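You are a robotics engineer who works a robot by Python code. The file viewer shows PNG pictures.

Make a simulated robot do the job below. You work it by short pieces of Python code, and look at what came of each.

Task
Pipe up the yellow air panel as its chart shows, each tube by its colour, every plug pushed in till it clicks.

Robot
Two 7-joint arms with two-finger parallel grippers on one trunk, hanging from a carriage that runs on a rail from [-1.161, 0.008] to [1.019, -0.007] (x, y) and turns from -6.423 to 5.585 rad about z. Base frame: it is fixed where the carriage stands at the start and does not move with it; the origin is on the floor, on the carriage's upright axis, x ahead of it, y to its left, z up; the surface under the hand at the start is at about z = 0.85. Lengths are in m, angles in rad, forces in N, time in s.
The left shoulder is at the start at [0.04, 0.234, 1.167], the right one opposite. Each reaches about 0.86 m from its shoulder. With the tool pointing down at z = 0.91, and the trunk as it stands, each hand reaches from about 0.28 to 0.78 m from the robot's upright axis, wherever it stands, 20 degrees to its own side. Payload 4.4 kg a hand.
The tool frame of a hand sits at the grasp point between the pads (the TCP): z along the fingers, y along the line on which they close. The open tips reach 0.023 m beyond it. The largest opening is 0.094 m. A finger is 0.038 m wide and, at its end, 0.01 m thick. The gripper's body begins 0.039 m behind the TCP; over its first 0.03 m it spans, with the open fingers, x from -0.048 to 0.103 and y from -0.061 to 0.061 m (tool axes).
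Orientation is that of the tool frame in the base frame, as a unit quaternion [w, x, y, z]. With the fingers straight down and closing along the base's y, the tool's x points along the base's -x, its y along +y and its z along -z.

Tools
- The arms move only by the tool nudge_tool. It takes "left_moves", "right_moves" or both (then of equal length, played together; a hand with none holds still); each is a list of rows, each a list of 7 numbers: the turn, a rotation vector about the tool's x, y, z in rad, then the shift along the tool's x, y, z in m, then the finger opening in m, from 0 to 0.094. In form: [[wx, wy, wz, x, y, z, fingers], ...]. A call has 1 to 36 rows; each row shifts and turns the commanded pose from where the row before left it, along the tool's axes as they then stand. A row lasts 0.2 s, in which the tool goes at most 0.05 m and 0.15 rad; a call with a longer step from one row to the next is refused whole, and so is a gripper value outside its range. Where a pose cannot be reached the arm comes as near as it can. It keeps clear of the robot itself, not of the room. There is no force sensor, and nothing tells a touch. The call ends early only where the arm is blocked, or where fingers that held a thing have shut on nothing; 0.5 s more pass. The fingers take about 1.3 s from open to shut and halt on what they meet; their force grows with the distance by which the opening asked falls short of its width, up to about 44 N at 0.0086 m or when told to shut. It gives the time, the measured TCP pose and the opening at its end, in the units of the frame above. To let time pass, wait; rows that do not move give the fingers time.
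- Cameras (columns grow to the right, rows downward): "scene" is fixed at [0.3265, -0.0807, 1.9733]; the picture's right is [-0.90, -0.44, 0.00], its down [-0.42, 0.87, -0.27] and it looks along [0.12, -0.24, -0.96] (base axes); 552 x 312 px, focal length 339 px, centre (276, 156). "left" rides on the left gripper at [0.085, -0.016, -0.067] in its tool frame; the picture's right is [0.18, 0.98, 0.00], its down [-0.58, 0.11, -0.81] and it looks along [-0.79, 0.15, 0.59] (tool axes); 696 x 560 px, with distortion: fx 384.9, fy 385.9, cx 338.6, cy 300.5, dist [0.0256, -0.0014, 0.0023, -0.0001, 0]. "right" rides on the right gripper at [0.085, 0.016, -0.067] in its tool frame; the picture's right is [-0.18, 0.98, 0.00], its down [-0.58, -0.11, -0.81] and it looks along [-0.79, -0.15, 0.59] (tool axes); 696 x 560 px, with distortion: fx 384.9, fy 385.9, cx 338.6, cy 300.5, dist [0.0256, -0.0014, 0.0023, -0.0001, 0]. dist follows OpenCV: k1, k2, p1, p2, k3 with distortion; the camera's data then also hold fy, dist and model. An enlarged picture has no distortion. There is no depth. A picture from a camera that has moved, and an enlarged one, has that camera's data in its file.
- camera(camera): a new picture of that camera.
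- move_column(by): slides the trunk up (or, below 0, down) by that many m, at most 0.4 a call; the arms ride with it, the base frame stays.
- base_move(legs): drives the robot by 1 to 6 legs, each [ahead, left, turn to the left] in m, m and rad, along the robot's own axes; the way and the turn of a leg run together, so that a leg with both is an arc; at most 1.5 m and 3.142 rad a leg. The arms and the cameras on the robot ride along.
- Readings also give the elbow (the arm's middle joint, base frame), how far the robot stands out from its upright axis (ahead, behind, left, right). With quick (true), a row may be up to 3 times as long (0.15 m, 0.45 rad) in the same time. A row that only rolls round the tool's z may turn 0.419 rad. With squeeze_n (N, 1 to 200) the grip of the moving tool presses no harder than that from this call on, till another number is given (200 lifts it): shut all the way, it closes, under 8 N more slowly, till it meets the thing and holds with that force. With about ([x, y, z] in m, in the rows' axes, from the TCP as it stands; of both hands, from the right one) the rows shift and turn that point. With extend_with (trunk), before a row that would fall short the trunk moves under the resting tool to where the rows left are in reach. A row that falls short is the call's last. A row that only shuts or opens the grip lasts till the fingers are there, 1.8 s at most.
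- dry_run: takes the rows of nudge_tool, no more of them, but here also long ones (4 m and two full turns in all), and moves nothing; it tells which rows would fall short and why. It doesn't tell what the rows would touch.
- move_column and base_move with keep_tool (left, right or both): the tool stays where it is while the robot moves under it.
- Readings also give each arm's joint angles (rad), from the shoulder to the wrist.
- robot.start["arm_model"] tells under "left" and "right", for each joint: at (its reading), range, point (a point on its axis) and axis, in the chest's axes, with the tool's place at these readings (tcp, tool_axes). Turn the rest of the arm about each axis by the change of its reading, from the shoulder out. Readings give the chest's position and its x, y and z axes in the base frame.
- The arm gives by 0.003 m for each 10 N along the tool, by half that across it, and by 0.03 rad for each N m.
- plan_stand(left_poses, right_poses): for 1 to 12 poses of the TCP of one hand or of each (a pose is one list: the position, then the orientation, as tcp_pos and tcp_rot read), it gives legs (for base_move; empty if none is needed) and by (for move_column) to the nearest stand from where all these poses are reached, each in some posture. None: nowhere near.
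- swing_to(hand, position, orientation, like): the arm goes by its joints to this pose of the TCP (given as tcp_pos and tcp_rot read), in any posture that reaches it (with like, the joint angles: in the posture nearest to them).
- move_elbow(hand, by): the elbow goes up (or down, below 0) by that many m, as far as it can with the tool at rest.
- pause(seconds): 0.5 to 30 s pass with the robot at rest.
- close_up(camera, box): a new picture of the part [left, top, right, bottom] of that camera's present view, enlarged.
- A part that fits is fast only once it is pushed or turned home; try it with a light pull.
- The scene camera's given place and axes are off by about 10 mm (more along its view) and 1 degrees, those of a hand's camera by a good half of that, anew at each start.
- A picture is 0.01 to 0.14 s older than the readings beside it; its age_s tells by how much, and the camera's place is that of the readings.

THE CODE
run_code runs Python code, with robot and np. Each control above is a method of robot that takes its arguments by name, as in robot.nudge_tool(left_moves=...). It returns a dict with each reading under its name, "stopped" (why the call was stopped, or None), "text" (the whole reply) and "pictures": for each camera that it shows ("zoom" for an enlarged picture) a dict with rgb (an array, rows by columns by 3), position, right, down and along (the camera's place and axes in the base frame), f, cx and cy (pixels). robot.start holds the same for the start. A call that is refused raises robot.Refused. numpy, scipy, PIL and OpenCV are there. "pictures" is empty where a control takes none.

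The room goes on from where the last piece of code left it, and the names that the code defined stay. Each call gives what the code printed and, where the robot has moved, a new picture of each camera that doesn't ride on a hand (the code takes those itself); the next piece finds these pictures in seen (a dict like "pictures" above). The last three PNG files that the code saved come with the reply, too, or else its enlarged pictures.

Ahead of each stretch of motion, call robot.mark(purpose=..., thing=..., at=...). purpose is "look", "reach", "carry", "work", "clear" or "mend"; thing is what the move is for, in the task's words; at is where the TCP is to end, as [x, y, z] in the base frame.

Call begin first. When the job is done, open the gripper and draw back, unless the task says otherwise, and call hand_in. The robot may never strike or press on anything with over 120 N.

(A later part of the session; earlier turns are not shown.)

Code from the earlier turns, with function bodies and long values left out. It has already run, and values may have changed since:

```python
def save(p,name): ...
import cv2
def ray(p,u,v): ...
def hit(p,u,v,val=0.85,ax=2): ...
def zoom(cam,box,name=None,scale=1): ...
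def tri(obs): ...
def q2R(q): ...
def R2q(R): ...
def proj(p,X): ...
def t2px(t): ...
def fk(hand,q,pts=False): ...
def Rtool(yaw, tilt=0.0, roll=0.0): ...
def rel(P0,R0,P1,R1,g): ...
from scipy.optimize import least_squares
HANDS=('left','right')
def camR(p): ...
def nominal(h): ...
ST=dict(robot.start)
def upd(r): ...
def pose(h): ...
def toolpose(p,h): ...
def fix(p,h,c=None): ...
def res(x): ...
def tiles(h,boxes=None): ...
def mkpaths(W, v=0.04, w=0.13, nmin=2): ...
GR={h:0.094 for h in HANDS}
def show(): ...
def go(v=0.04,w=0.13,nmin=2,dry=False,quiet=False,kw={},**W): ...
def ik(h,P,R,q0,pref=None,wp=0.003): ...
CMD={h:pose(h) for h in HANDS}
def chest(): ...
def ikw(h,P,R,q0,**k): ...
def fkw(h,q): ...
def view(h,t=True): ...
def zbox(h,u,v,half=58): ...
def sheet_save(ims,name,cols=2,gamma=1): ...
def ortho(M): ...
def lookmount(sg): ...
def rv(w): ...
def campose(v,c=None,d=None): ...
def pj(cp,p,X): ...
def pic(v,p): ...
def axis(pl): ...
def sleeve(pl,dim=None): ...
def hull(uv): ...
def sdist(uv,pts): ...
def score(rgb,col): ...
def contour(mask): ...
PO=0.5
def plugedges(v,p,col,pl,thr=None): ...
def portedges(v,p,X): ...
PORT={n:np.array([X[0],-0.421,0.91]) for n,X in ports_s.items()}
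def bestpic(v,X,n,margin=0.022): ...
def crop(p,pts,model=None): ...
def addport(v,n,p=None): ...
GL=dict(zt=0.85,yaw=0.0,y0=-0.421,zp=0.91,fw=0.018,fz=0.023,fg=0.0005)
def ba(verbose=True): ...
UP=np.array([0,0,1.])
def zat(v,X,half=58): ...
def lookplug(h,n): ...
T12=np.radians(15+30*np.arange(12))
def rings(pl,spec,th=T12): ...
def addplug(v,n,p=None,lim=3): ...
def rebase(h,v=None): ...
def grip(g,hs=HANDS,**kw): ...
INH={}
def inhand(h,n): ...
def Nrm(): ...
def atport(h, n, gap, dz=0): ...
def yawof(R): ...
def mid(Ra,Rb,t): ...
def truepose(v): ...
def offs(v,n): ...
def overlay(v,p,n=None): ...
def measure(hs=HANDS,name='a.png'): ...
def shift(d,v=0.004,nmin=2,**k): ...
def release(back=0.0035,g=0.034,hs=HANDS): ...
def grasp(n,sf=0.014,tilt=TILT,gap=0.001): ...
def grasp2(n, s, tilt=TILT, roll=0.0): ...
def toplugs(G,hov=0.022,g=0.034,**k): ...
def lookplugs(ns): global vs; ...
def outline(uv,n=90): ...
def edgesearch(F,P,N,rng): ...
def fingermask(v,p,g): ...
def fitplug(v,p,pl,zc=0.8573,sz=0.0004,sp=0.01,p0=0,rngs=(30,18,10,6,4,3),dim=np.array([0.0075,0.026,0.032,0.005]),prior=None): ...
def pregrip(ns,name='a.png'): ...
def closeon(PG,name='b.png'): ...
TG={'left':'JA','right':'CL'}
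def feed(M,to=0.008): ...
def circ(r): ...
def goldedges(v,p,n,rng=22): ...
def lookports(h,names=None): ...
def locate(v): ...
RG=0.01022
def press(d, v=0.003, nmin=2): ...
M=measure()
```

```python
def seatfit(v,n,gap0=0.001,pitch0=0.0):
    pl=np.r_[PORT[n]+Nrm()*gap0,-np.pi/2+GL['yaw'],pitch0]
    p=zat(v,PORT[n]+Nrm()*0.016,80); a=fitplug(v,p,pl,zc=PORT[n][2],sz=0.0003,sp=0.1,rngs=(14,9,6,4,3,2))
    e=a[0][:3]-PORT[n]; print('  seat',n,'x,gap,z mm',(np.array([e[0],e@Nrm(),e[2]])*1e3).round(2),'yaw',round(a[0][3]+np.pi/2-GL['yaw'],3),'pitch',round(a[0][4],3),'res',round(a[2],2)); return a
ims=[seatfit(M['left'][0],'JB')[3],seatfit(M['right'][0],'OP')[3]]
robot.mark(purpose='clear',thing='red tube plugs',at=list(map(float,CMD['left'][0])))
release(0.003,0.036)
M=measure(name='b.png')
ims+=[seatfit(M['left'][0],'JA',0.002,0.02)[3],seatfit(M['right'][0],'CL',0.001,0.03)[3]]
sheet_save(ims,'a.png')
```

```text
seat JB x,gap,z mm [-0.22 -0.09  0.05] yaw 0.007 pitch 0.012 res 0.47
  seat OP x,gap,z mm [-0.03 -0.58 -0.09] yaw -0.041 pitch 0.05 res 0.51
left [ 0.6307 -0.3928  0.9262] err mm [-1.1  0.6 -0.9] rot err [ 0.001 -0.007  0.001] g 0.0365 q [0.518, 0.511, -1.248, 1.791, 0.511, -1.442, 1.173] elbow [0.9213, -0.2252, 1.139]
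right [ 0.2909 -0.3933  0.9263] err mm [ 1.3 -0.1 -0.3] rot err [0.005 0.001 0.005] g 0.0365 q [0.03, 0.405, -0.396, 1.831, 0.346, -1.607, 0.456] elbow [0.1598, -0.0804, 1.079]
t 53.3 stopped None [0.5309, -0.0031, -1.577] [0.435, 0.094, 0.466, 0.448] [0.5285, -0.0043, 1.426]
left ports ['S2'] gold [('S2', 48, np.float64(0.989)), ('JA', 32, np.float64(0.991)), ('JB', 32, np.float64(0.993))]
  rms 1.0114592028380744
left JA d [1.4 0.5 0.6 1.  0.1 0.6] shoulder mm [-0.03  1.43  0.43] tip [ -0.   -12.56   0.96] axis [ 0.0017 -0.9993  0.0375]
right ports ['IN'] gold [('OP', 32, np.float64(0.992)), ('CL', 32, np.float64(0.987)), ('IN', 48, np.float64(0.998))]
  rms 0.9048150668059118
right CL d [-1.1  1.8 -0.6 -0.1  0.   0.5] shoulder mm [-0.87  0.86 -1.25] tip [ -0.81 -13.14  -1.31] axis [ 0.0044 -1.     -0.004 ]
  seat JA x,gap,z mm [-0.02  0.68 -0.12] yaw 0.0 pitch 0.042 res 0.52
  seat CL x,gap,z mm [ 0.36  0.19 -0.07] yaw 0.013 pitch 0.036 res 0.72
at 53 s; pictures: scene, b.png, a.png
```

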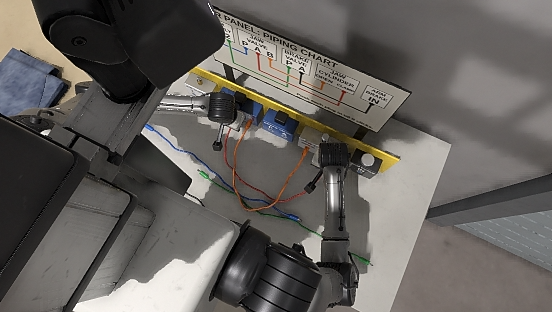

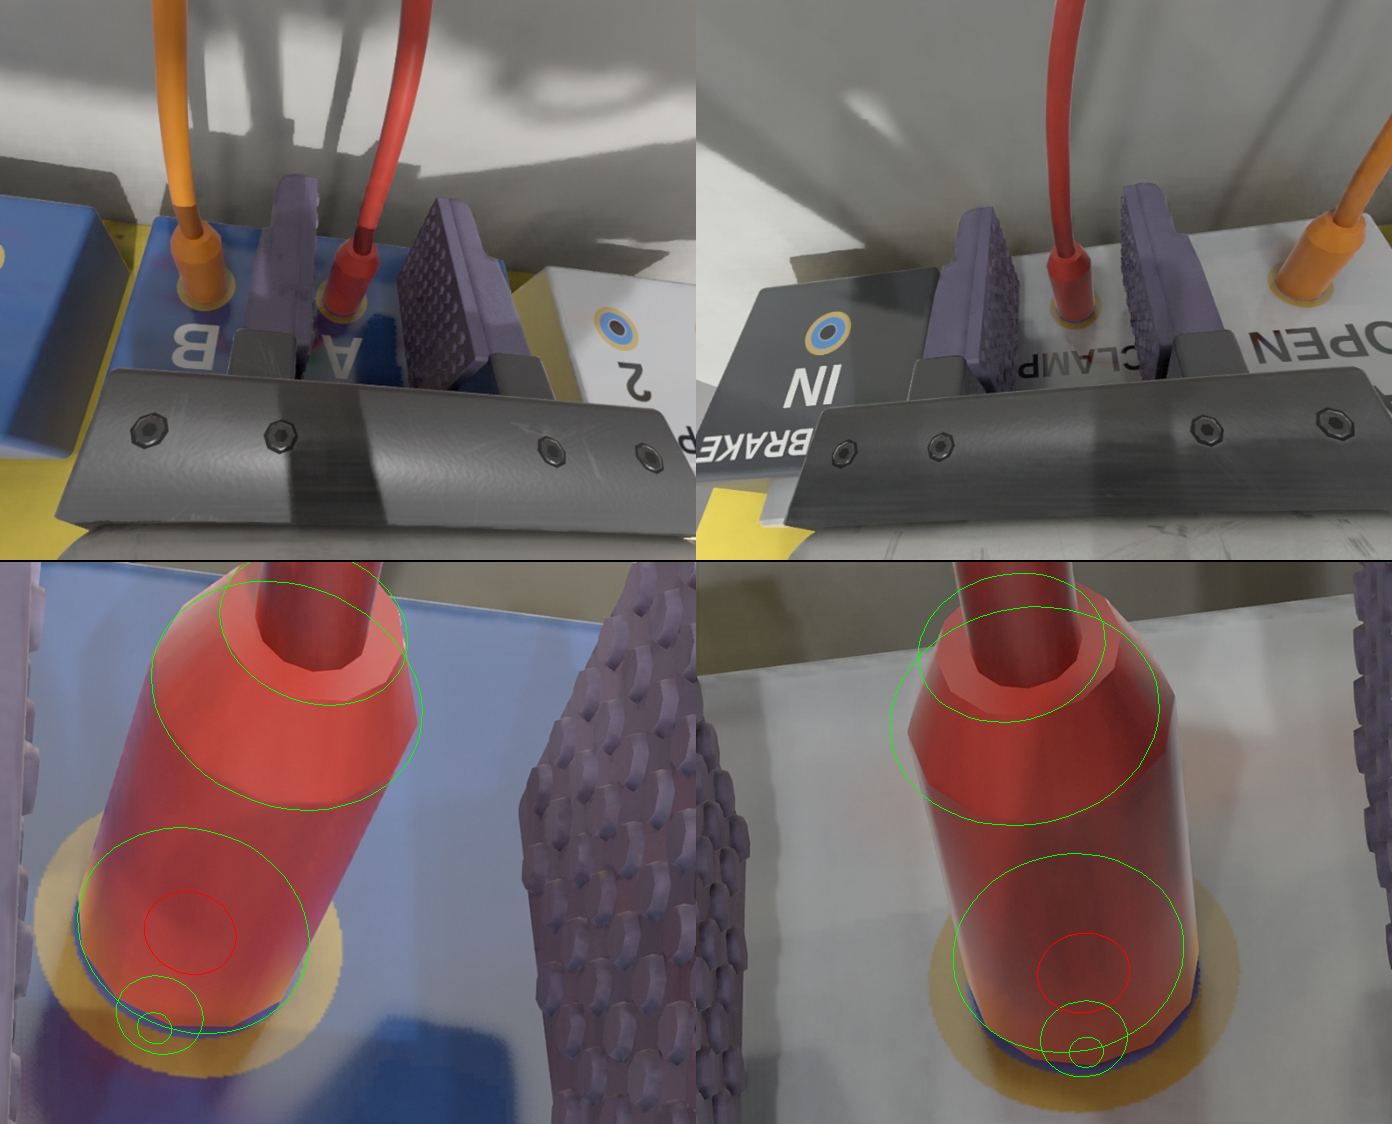

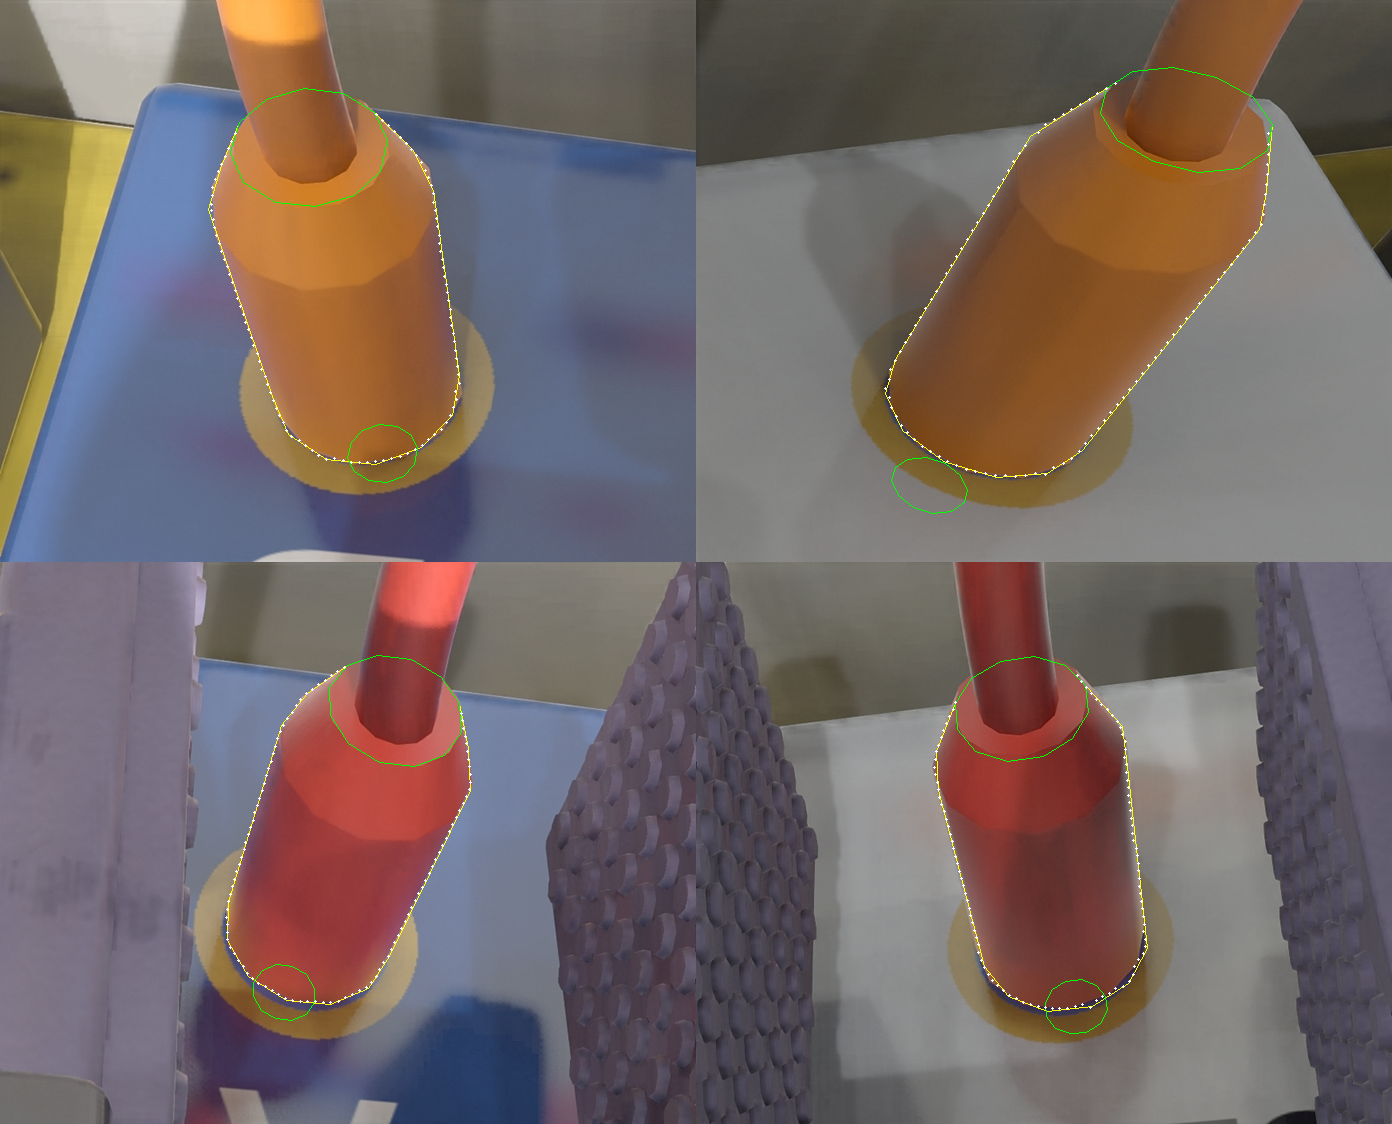

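```python
def edgemodel(x,cp,p):
    # visible edge samples of the 12-sided sleeve; x = pose(5)+roll
    th=T12+x[5]; V=[rings(x,[sp],th) for sp in[(0,0.0075),(-0.026,0.0075),(-0.032,R2)]]; ctr=x[:3]-axis(x)*0.015
    def vis(a,b,c):
        n=np.cross(b-a,c-a); n/=np.linalg.norm(n); n*=np.sign(n@(a-ctr)); d=cp[0]-a; return n@d/np.linalg.norm(d)
    f0=[vis(V[0][i],V[0][(i+1)%12],V[1][i]) for i in range(12)]; f1=[vis(V[1][i],V[1][(i+1)%12],V[2][i]) for i in range(12)]
    rear=-axis(x)@(cp[0]-V[2][0])>0; E=[]
    for i in range(12):
        j=(i+1)%12
        if f0[i]>0.1: E.append(((0,i),(0,j),3))
        if f1[i]>0.1 and (f0[i]>0.3 or f0[i]<0): E.append(((1,i),(1,j),3))
        if rear and f1[i]>0.3: E.append(((2,i),(2,j),3))
        if (f0[i]>0)!=(f0[j]>0): E.append(((0,j),(1,j),12))
    return [(a,b,t) for a,b,n in E for t in (np.arange(n)+0.5)/n]
def evalmodel(x,cp,p,S):
    uv=pj(cp,p,rings(x,[(0,0.0075),(-0.026,0.0075),(-0.032,R2)],T12+x[5])); A=uv[[a[0]*12+a[1] for a,b,t in S]];B=uv[[b[0]*12+b[1] for a,b,t in S]]; t=np.array([s[2] for s in S])[:,None]
    E=B-A; N=np.c_[E[:,1],-E[:,0]]/np.linalg.norm(E,axis=1)[:,None]; return A+E*t,N
R2=0.00488
def finefit(v,p,pl,prior,rolls=(-0.17,0,0.17),rngs=(9,6,4,3,2)):
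    F=cv2.GaussianBlur(cv2.cvtColor((255*(p['rgb']/255)**0.7).astype(np.uint8),cv2.COLOR_RGB2LAB).astype(np.float32),(0,0),0.8)*[1,1.2,1.2]; cp=campose(v); best=None
    fm=fingermask(v,p,v['g'])[:1] if v['h']=='left' else []
    for r0 in rolls:
        x=np.r_[pl[:5],r0]
        for rng in rngs:
            S=edgemodel(x,cp,p); P,N=evalmodel(x,cp,p,S); k=(sdist(pj(cp,p,rings(x,[(-0.032,0.0035),(-0.05,0.005)])),P)>0)&(P[:,1]>3)&(P[:,1]<F.shape[0]-3)
            for m in fm: k&=sdist(m,P)>rng
            q,g=edgesearch(F,P,N,rng); k&=g>2; S=[s for s,kk in zip(S,k) if kk]; q=q[k]
            def f(x): P,N=evalmodel(x,cp,p,S); return np.r_[np.tanh(((q-P)*N).sum(1)/(rng*0.5))*rng*0.5*0.5,prior(x)]
            s=least_squares(f,x,x_scale=[1e-3]*3+[.03]*3); x=s.x
        c=np.mean(np.abs(s.fun[:len(q)]))*2
        if best is None or c<best[0]: best=(c,x,q)
    c,x,q=best; im=(255*(p['rgb']/255)**0.7).astype(np.uint8).copy()
    for sp in[(0,0.0075),(-0.026,0.0075),(-0.032,R2)]: cv2.polylines(im,[np.round(pj(cp,p,rings(x,[sp],T12+x[5]))-PO).astype(np.int32)],True,(0,255,0),1)
    for a in q: cv2.circle(im,tuple(int(b) for b in a),1,(255,255,255),-1)
    return x,q,c,im
def seatfit(v,n,gap0=0.0005,pitch0=0.01):
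    pl=np.r_[PORT[n]+Nrm()*gap0,-np.pi/2+GL['yaw'],pitch0]
    p=zat(v,PORT[n]+Nrm()*0.016,72); v2=dict(v); r=goldedges(v,p,n)
    if r:
        s=least_squares(lambda d:np.r_[sdist(pj(campose(v,None,v['d']+np.r_[0,0,0,d]),p,PORT[n]+circ(RG)),r[0]),d/0.0001],np.zeros(3),x_scale=1e-3); v2['d']=v['d']+np.r_[0,0,0,s.x]
    a=finefit(v2,p,pl,lambda x:[(x[2]-PORT[n][2])/0.0002,x[4]/0.1],rngs=(16,9,6,4,3,2))
    e=a[0][:3]-PORT[n]; print('  seat',n,'x,gap,z mm',(np.array([e[0],e@Nrm(),e[2]])*1e3).round(2),'yaw',round(a[0][3]+np.pi/2-GL['yaw'],3),'pitch',round(a[0][4],3),'roll',round(a[0][5],2),'res',round(a[2],2)); return a
RG=0.01015
ims=[seatfit(M[h][0],n)[3] for h,n in[('left','JB'),('right','OP'),('left','JA'),('right','CL')]]
sheet_save(ims,'a.png')
```

```text
seat JB x,gap,z mm [0.02 0.18 0.05] yaw 0.008 pitch -0.002 roll -0.25 res 0.23
  seat OP x,gap,z mm [-0.07  0.11  0.03] yaw -0.002 pitch 0.007 roll 0.28 res 0.26
  seat JA x,gap,z mm [-0.04  1.02 -0.02] yaw 0.001 pitch 0.034 roll -0.09 res 0.23
  seat CL x,gap,z mm [ 0.1   0.67 -0.03] yaw 0.004 pitch 0.035 roll 0.25 res 0.32
at 53 s; pictures: a.png
```

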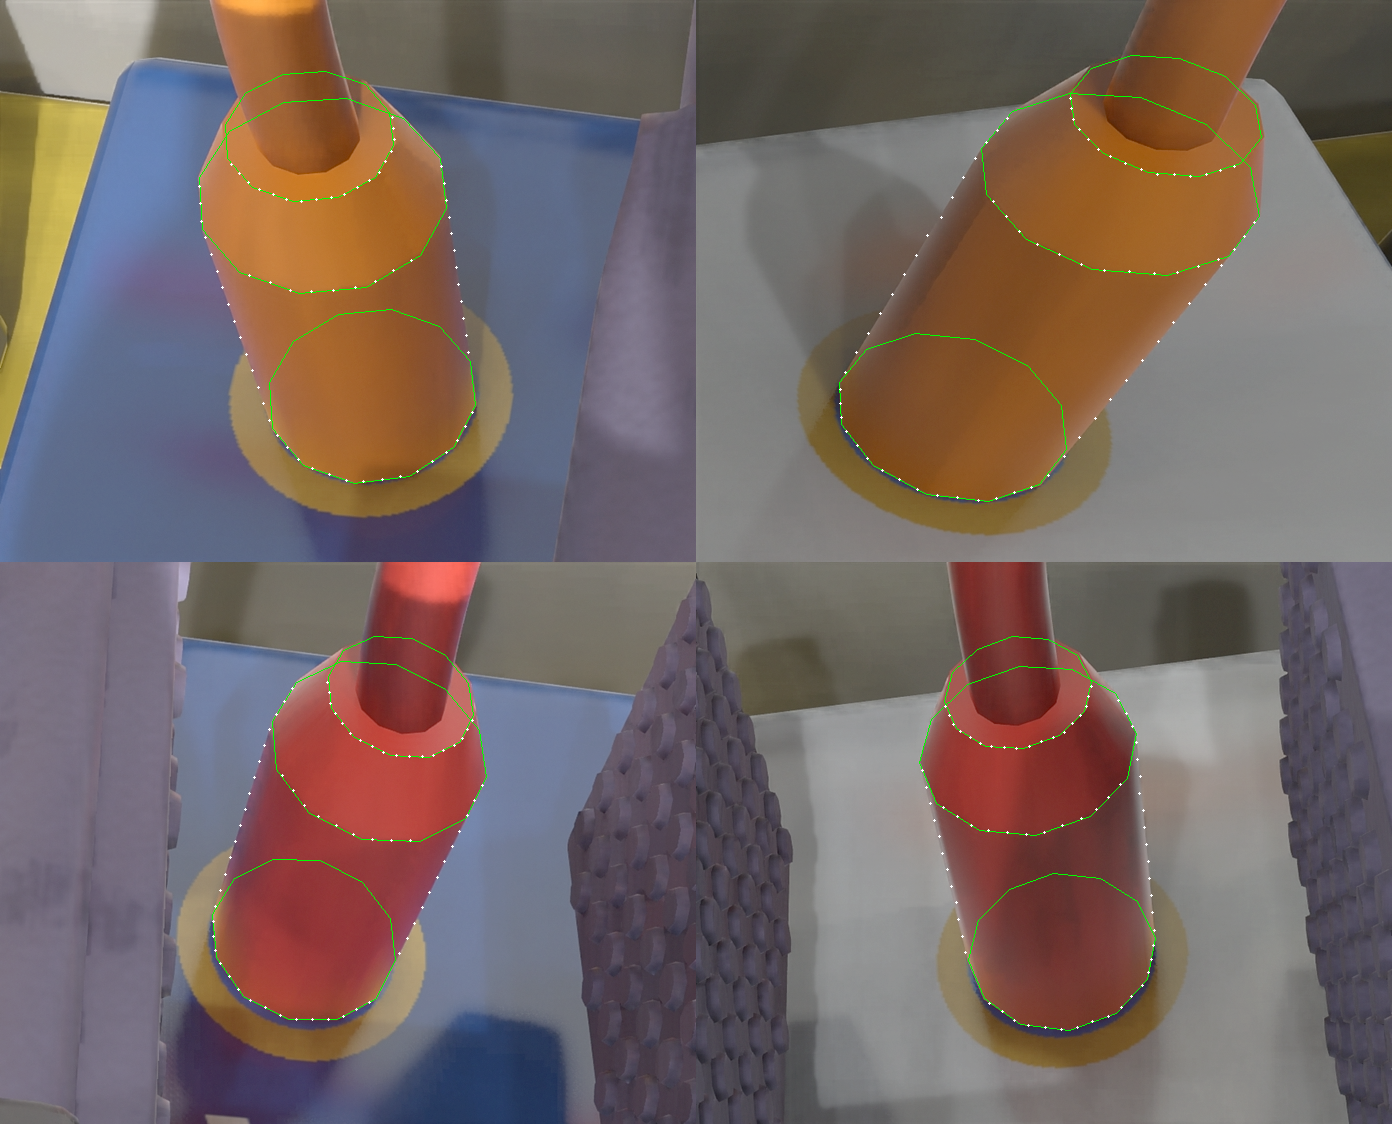

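```python
N=Nrm(); W={}
for h in HANDS:
    rebase(h,M[h][0]); W[h]=[(PORT[TG[h]]+N*0.030+0.0105*UP,Rtool(-np.pi/2+GL['yaw'],0.26),0.032)]
robot.mark(purpose='mend',thing='red tube plugs',at=list(map(float,W['left'][0][0])))
go(v=0.004,w=0.07,**W)
M=measure(name='b.png'); ims=[]; PG={}
for h in HANDS:
    v=M[h][0]; a=seatfit(v,TG[h],0.001,0.035); ims.append(a[3]); P,R=truepose(v); PG[h]=(R.T@(a[0][:3]-P),R.T@axis(a[0])); print(h,PG[h],P-PORT[TG[h]])
sheet_save(ims,'a.png')
```

```text
left [ 0.6312 -0.399   0.9207] err mm [-0.6  0.6  0.3] rot err [0.002 0.002 0.   ] g 0.0316 q [0.499, 0.518, -1.26, 1.792, 0.391, -1.379, 1.203] elbow [0.9229, -0.2173, 1.1344]
right [ 0.2911 -0.3984  0.9209] err mm [-0.3 -1.   0.4] rot err [-0.004 -0.001 -0.002] g 0.0325 q [-0.035, 0.414, -0.393, 1.862, 0.25, -1.419, 0.476] elbow [0.1538, -0.0569, 1.081]
t 54.5 stopped None [0.5309, -0.0031, -1.577] [0.43, 0.094, 0.467, 0.45] [0.5285, -0.0044, 1.426]
fail 52 IN
left ports ['S2'] gold [('S2', 48, np.float64(1.0)), ('JA', 27, np.float64(1.004)), ('JB', 30, np.float64(1.006))]
  rms 0.6199047598459142
left JA d [-0.3 -1.9  1.2  1.  -0.4 -0.1] shoulder mm [ 0.44 -6.93 -1.66] tip [  0.47 -20.77   0.42] axis [ 0.0017 -0.989   0.1482]
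fail 53 S2
right ports ['IN'] gold [('OP', 31, np.float64(0.998)), ('CL', 19, np.float64(0.994)), ('IN', 48, np.float64(1.004))]
  rms 0.7607633842203817
right CL d [-0.8 -0.4 -1.  -0.1  0.7 -0.4] shoulder mm [-0.84 -6.19 -1.39] tip [ -0.88 -19.98   1.03] axis [-0.0032 -0.985   0.1723]
  seat JA x,gap,z mm [-0.01  0.96 -0.08] yaw 0.001 pitch 0.039 roll -0.09 res 0.19
left (array([-0.0255, -0.0004,  0.0179]), array([-0.9761, -0.0005,  0.2175])) [0.0006 0.0302 0.0107]
  seat CL x,gap,z mm [ 0.13  0.72 -0.08] yaw 0.004 pitch 0.039 roll -0.26 res 0.37
right (array([-0.0252,  0.0006,  0.0179]), array([-0.9746,  0.0068,  0.2241])) [-0.0003  0.0297  0.0106]
at 55 s; pictures: scene, b.png, a.png
```

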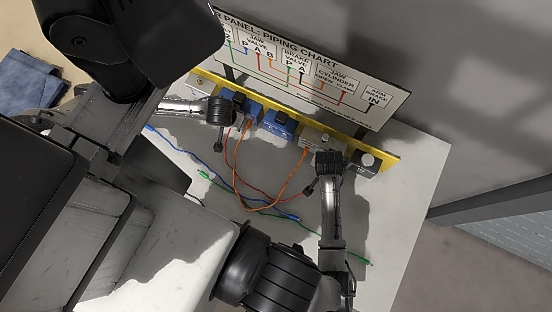

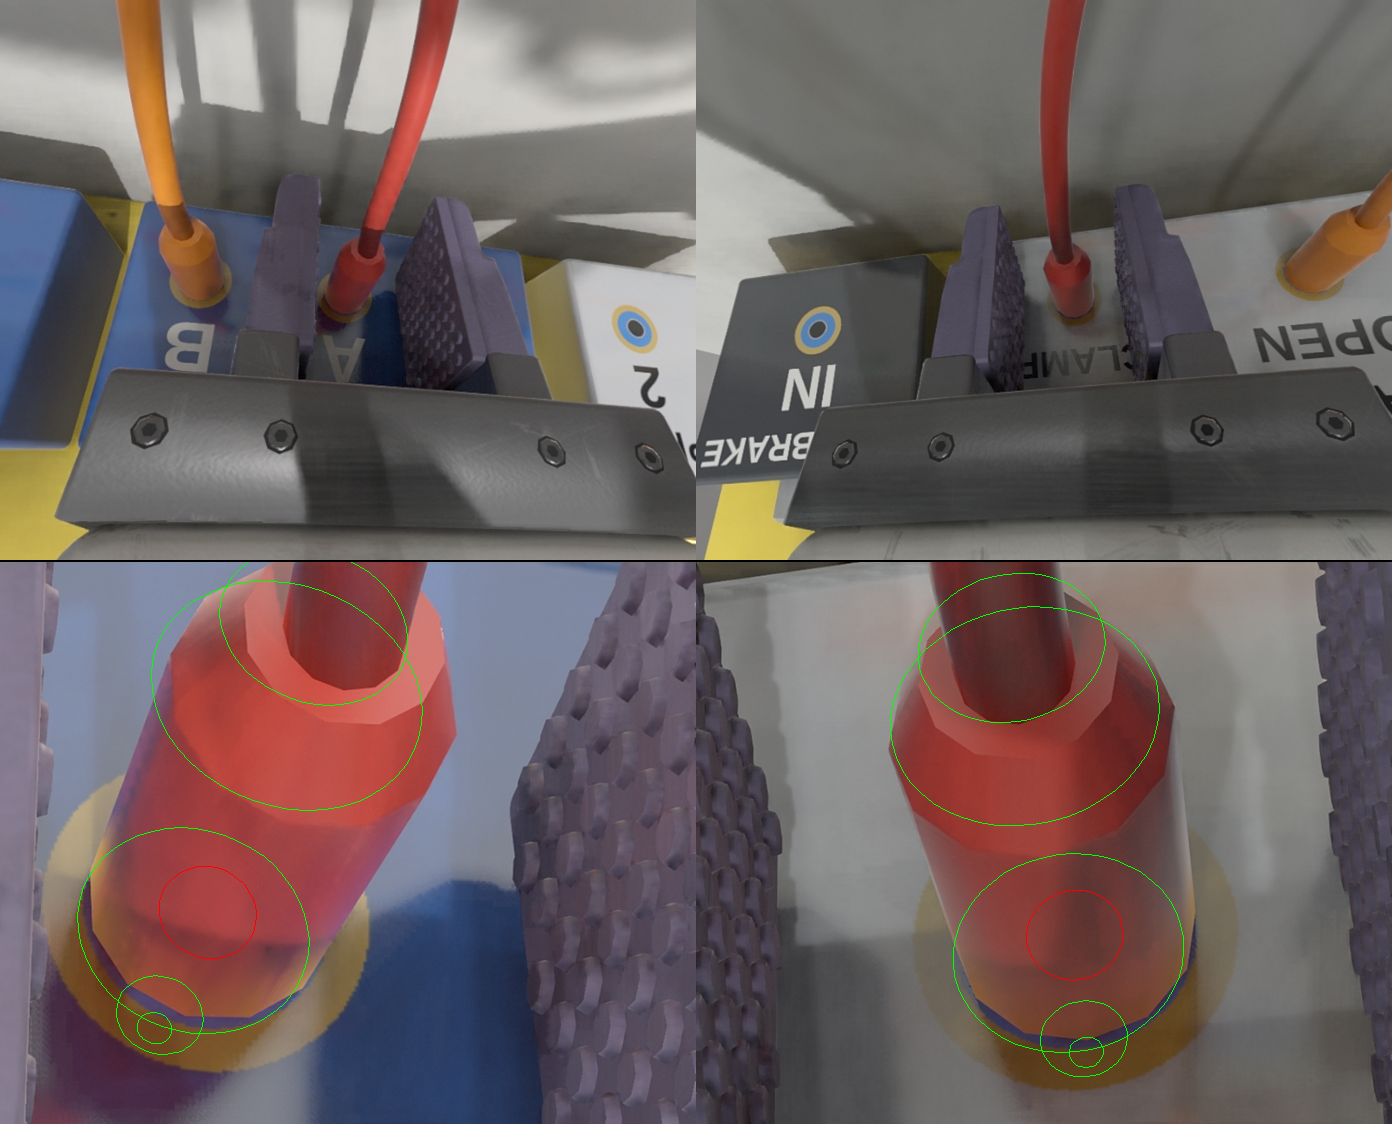

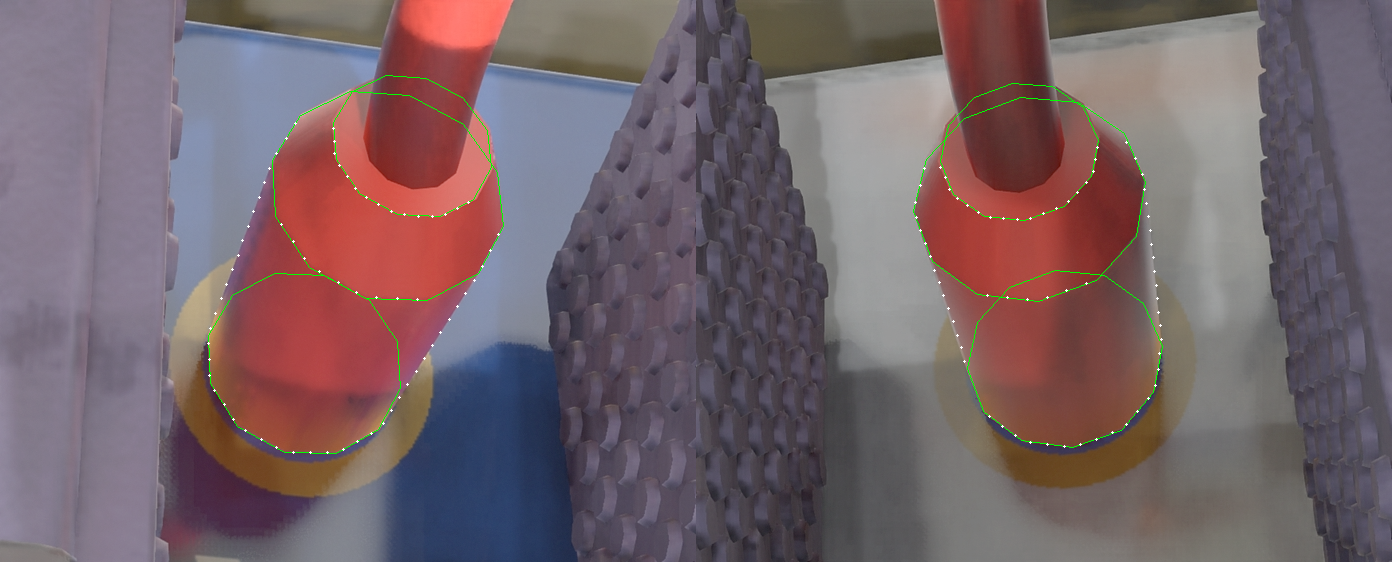

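```python
for h in HANDS: GR[h]=0
grip(0.0)
for h in HANDS: INH[h]=(PG[h][0]*[1,0,1],PG[h][1]*[1,0,1])
M=measure(name='b.png')
robot.mark(purpose='work',thing='red tube plugs',at=list(map(float,CMD['left'][0]-0.001*N)))
press({'left':[0,-0.012,0.0026,-0.012],'right':[0,-0.012,0.0026,-0.012]},v=0.003)
M=measure(); print(ST['chest axes'])
```

```text
left [ 0.6335 -0.3985  0.921 ] err mm [1.7 1.1 0.6] rot err [-0.001  0.008 -0.   ] g 0.0137 q [0.496, 0.522, -1.26, 1.796, 0.391, -1.372, 1.203] elbow [0.921, -0.2164, 1.1316]
right [ 0.2915 -0.398   0.9206] err mm [ 0.1 -0.6  0.1] rot err [-0.004 -0.004 -0.002] g 0.0129 q [-0.035, 0.414, -0.394, 1.862, 0.25, -1.419, 0.476] elbow [0.1538, -0.0569, 1.081]
t 55.5 stopped None [0.5309, -0.0031, -1.577] [0.429, 0.094, 0.469, 0.45] [0.5285, -0.0042, 1.426]
fail 54 IN
left ports ['S2', 'JP'] gold [('S2', 47, np.float64(0.997)), ('JP', 18, np.float64(1.01)), ('JA', 5, np.float64(1.001)), ('JB', 31, np.float64(0.999))]
  rms 0.6789864888686326
left JA d [ 0.9 -0.5 -1.  -1.2 -0.2 -0.2] shoulder mm [0.32 1.67 0.16] tip [  0.3  -12.32   0.73] axis [-0.0009 -0.9992  0.0408]
right ports ['IN'] gold [('OP', 31, np.float64(0.998)), ('CL', 10, np.float64(0.991)), ('IN', 48, np.float64(1.005))]
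  rms 0.7795579217781112
right CL d [-1.1  0.9  1.2 -0.4  0.8 -0.4] shoulder mm [-0.25  1.17 -0.44] tip [ -0.26 -12.82   0.11] axis [-0.0005 -0.9992  0.0389]
left [ 0.6327 -0.3989  0.9215] err mm [ 0.9 12.8 -1.6] rot err [ 0.011  0.006 -0.006] g 0.0137 q [0.511, 0.517, -1.251, 1.782, 0.424, -1.377, 1.18] elbow [0.9223, -0.2209, 1.1362]
right [ 0.2915 -0.3986  0.9213] err mm [ 0.2 10.9 -1.9] rot err [ 0.004 -0.003  0.004] g 0.0129 q [-0.012, 0.41, -0.394, 1.848, 0.265, -1.442, 0.468] elbow [0.1584, -0.0664, 1.0809]
t 56.9 stopped None [0.5309, -0.0031, -1.577] [0.431, 0.094, 0.468, 0.449] [0.5299, 0.0001, 1.4267]
left ports ['S2', 'JP'] gold [('S2', 48, np.float64(0.999)), ('JP', 20, np.float64(1.007)), ('JB', 32, np.float64(1.002))]
  rms 0.7293399160527689
left JA d [-1.7  1.  -1.8 -0.4 -0.4  0.1] shoulder mm [0.21 1.34 0.34] tip [  0.11 -12.66   0.61] axis [-0.0072 -0.9998  0.0193]
right ports ['IN'] gold [('OP', 30, np.float64(1.001)), ('CL', 10, np.float64(0.992)), ('IN', 46, np.float64(1.001))]
  rms 0.7227198553247564
right CL d [-1.3  0.2 -2.4 -0.4  0.9 -0.4] shoulder mm [-0.18  0.86 -0.31] tip [ -0.16 -13.13  -0.04] axis [ 0.0016 -0.9998  0.0191]
[[-0.0064, -1.0, -0.0045], [1.0, -0.0064, -0.0001], [0.0001, -0.0045, 1.0]]
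at 57 s; pictures: scene, b.png, a.png
```

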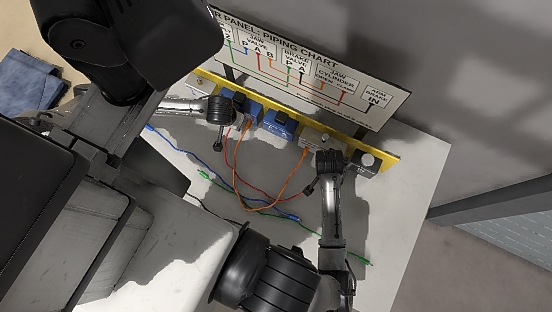

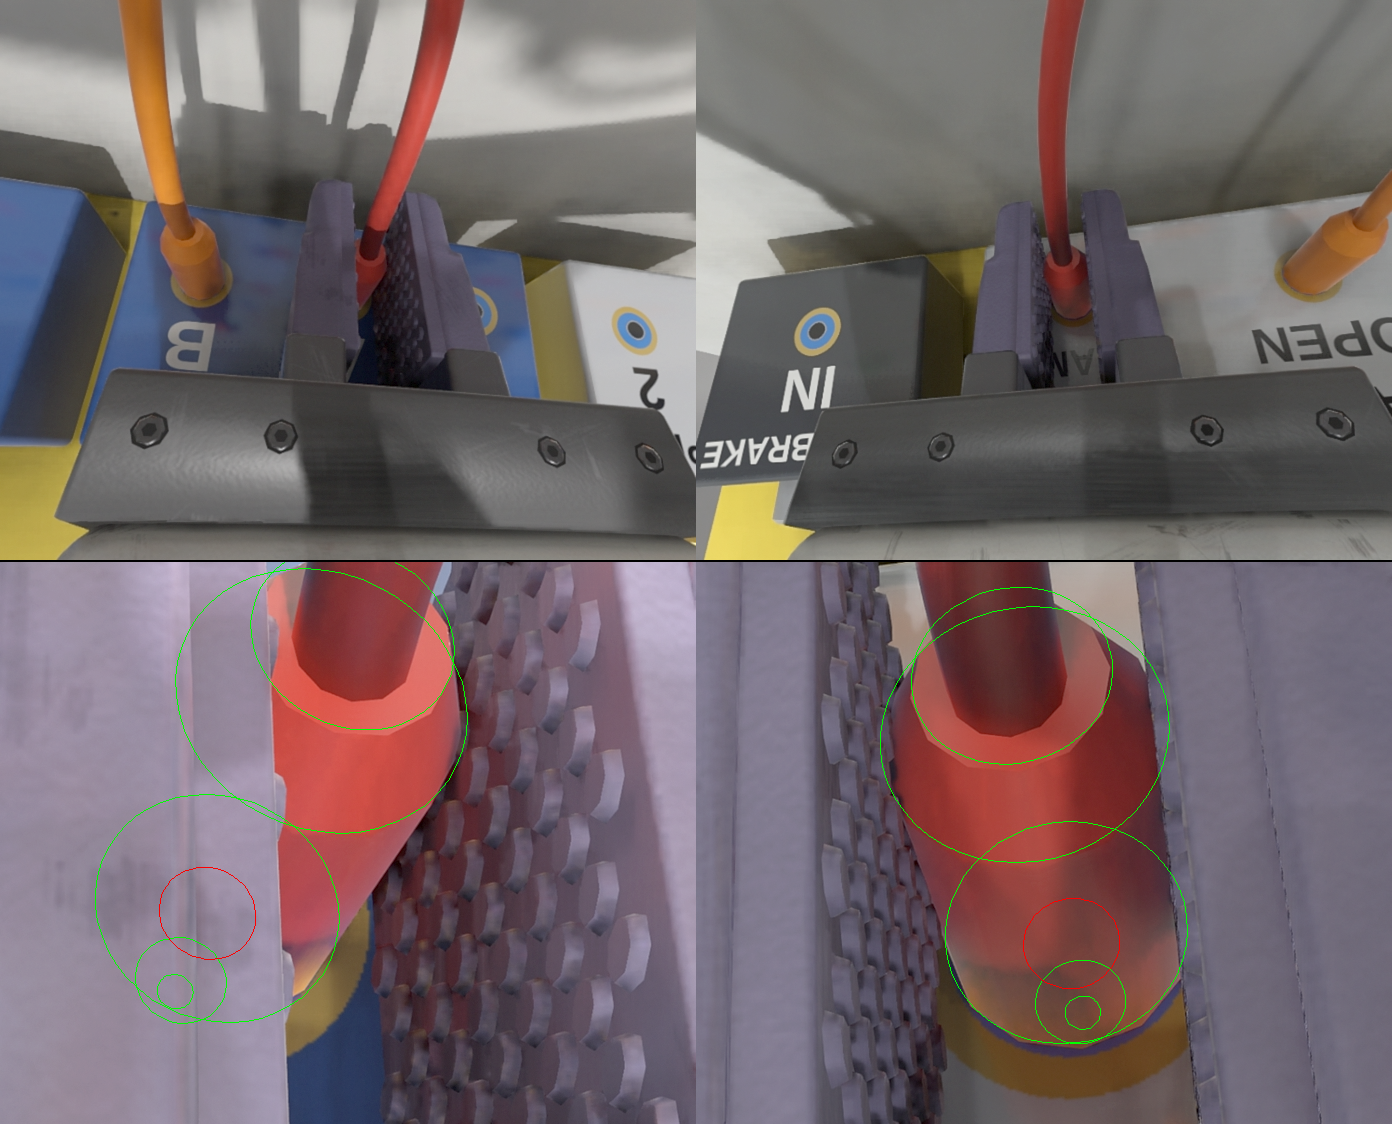

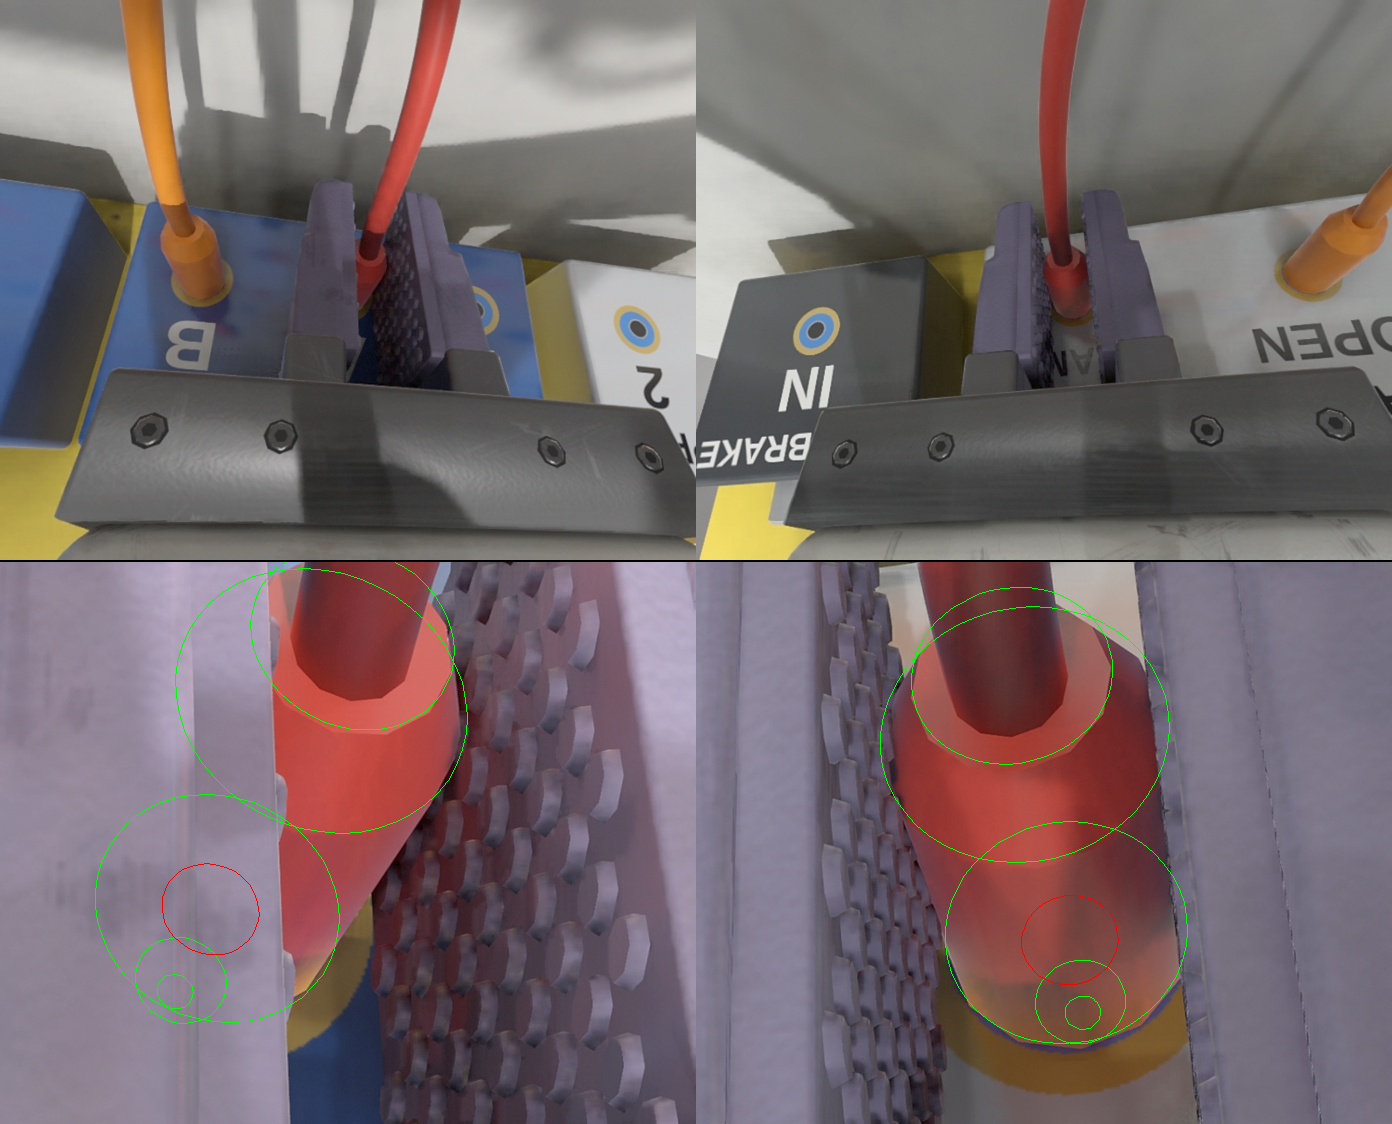

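```python
press({'left':[0,0.018,-0.003,0.004],'right':[0,0.018,-0.003,0.004]},v=0.005)
M=measure(); print(ST['chest axes'])
```

```text
left [ 0.6327 -0.3986  0.921 ] err mm [ 0.8 -4.9  0.9] rot err [-0.     0.007 -0.007] g 0.0137 q [0.49, 0.522, -1.255, 1.799, 0.398, -1.375, 1.194] elbow [0.921, -0.2147, 1.1321]
right [ 0.2914 -0.3982  0.9207] err mm [-0.  -6.7  0.6] rot err [-0.008 -0.005  0.001] g 0.0129 q [-0.04, 0.415, -0.393, 1.866, 0.253, -1.421, 0.473] elbow [0.1561, -0.0557, 1.0784]
t 58.1 stopped None [0.5309, -0.0032, -1.575] [0.43, 0.094, 0.469, 0.451] [0.5294, -0.0048, 1.428]
left ports ['S2', 'JP'] gold [('S2', 47, np.float64(0.997)), ('JP', 20, np.float64(1.007)), ('JB', 32, np.float64(1.003))]
  rms 0.6806307535863155
left JA d [ 0.2  0.7  0.3 -0.3 -0.5  0.2] shoulder mm [0.23 1.4  0.29] tip [  0.13 -12.59   0.75] axis [-0.0067 -0.9994  0.033 ]
right ports ['IN'] gold [('OP', 31, np.float64(0.996)), ('CL', 10, np.float64(0.99)), ('IN', 48, np.float64(1.005))]
  rms 0.7710424857679866
right CL d [-0.9  0.4  1.9 -0.3  0.8 -0.4] shoulder mm [-0.19  1.02 -0.38] tip [ -0.15 -12.97   0.1 ] axis [ 0.0031 -0.9994  0.0345]
[[-0.006, -1.0, 0.0019], [1.0, -0.006, 0.0], [0.0, 0.0019, 1.0]]
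at 58 s; pictures: scene, a.png
```

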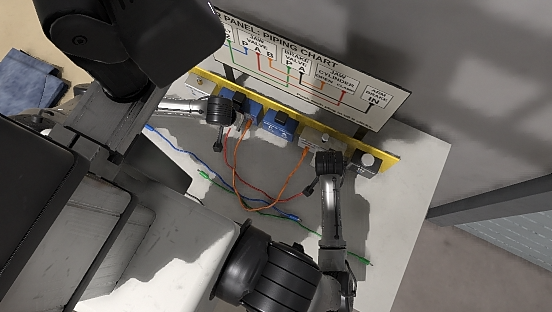

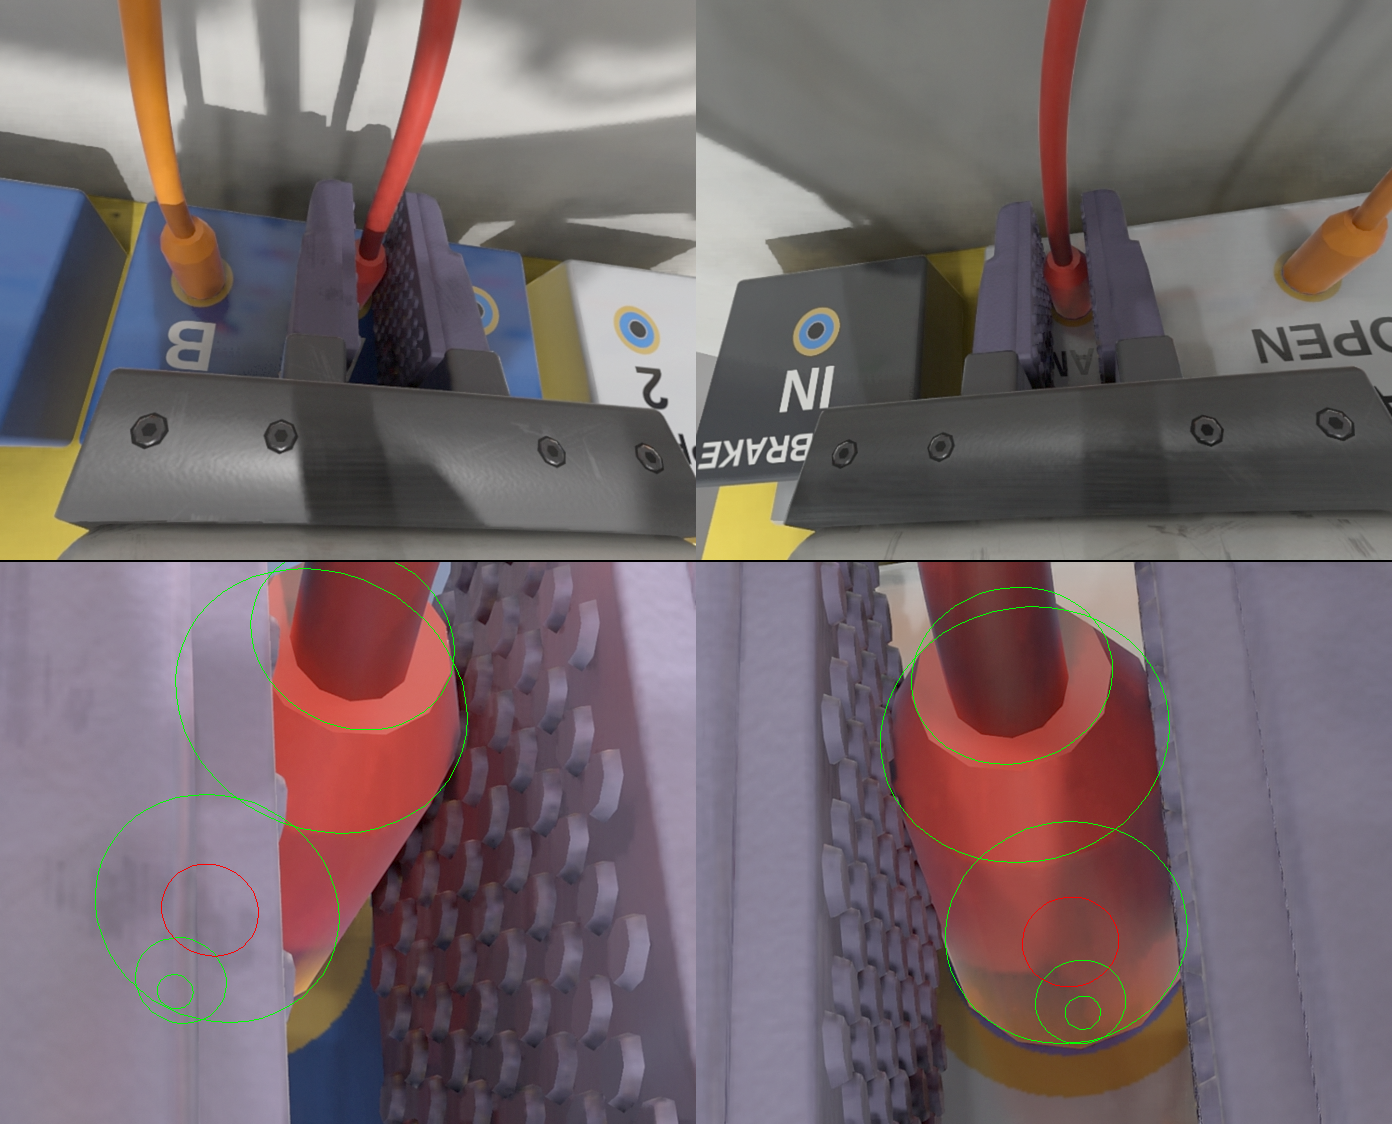

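```python
press({'left':[0,-0.0215,0.0046,-0.012],'right':[0,-0.0225,0.0046,-0.012]},v=0.005)
M=measure(); print(ST['chest axes'])
```

```text
left [ 0.6325 -0.3991  0.9219] err mm [ 0.8 16.2 -2.9] rot err [ 0.015  0.003 -0.004] g 0.0137 q [0.522, 0.513, -1.258, 1.772, 0.44, -1.381, 1.182] elbow [0.9194, -0.2256, 1.1398]
right [ 0.2915 -0.3985  0.9211] err mm [ 0.2 15.6 -3.7] rot err [ 0.013 -0.001 -0.003] g 0.0129 q [0.0, 0.405, -0.394, 1.838, 0.269, -1.457, 0.466] elbow [0.1574, -0.0709, 1.0785]
t 59.4 stopped None [0.5309, -0.0031, -1.577] [0.432, 0.094, 0.466, 0.447] [0.5307, 0.0016, 1.4281]
left ports ['S2', 'JP'] gold [('S2', 45, np.float64(0.996)), ('JP', 20, np.float64(1.008)), ('JB', 31, np.float64(1.004))]
  rms 0.6827474013087145
left JA d [-1.1  2.   1.9 -0.4 -0.4  0.2] shoulder mm [0.15 1.23 0.47] tip [  0.12 -12.77   0.57] axis [-0.0019 -1.      0.0072]
fail 61 S2
right ports ['IN'] gold [('OP', 31, np.float64(0.997)), ('CL', 10, np.float64(0.995)), ('IN', 48, np.float64(1.004))]
  rms 0.761470008462685
right CL d [-2.2  0.3  0.9 -0.2  0.4  0.4] shoulder mm [-0.12  0.74 -0.17] tip [ -0.15 -13.25  -0.13] axis [-0.0024 -1.      0.003 ]
[[-0.0066, -1.0, -0.0058], [1.0, -0.0066, 0.0], [0.0, -0.0058, 1.0]]
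at 59 s; pictures: scene, a.png
```

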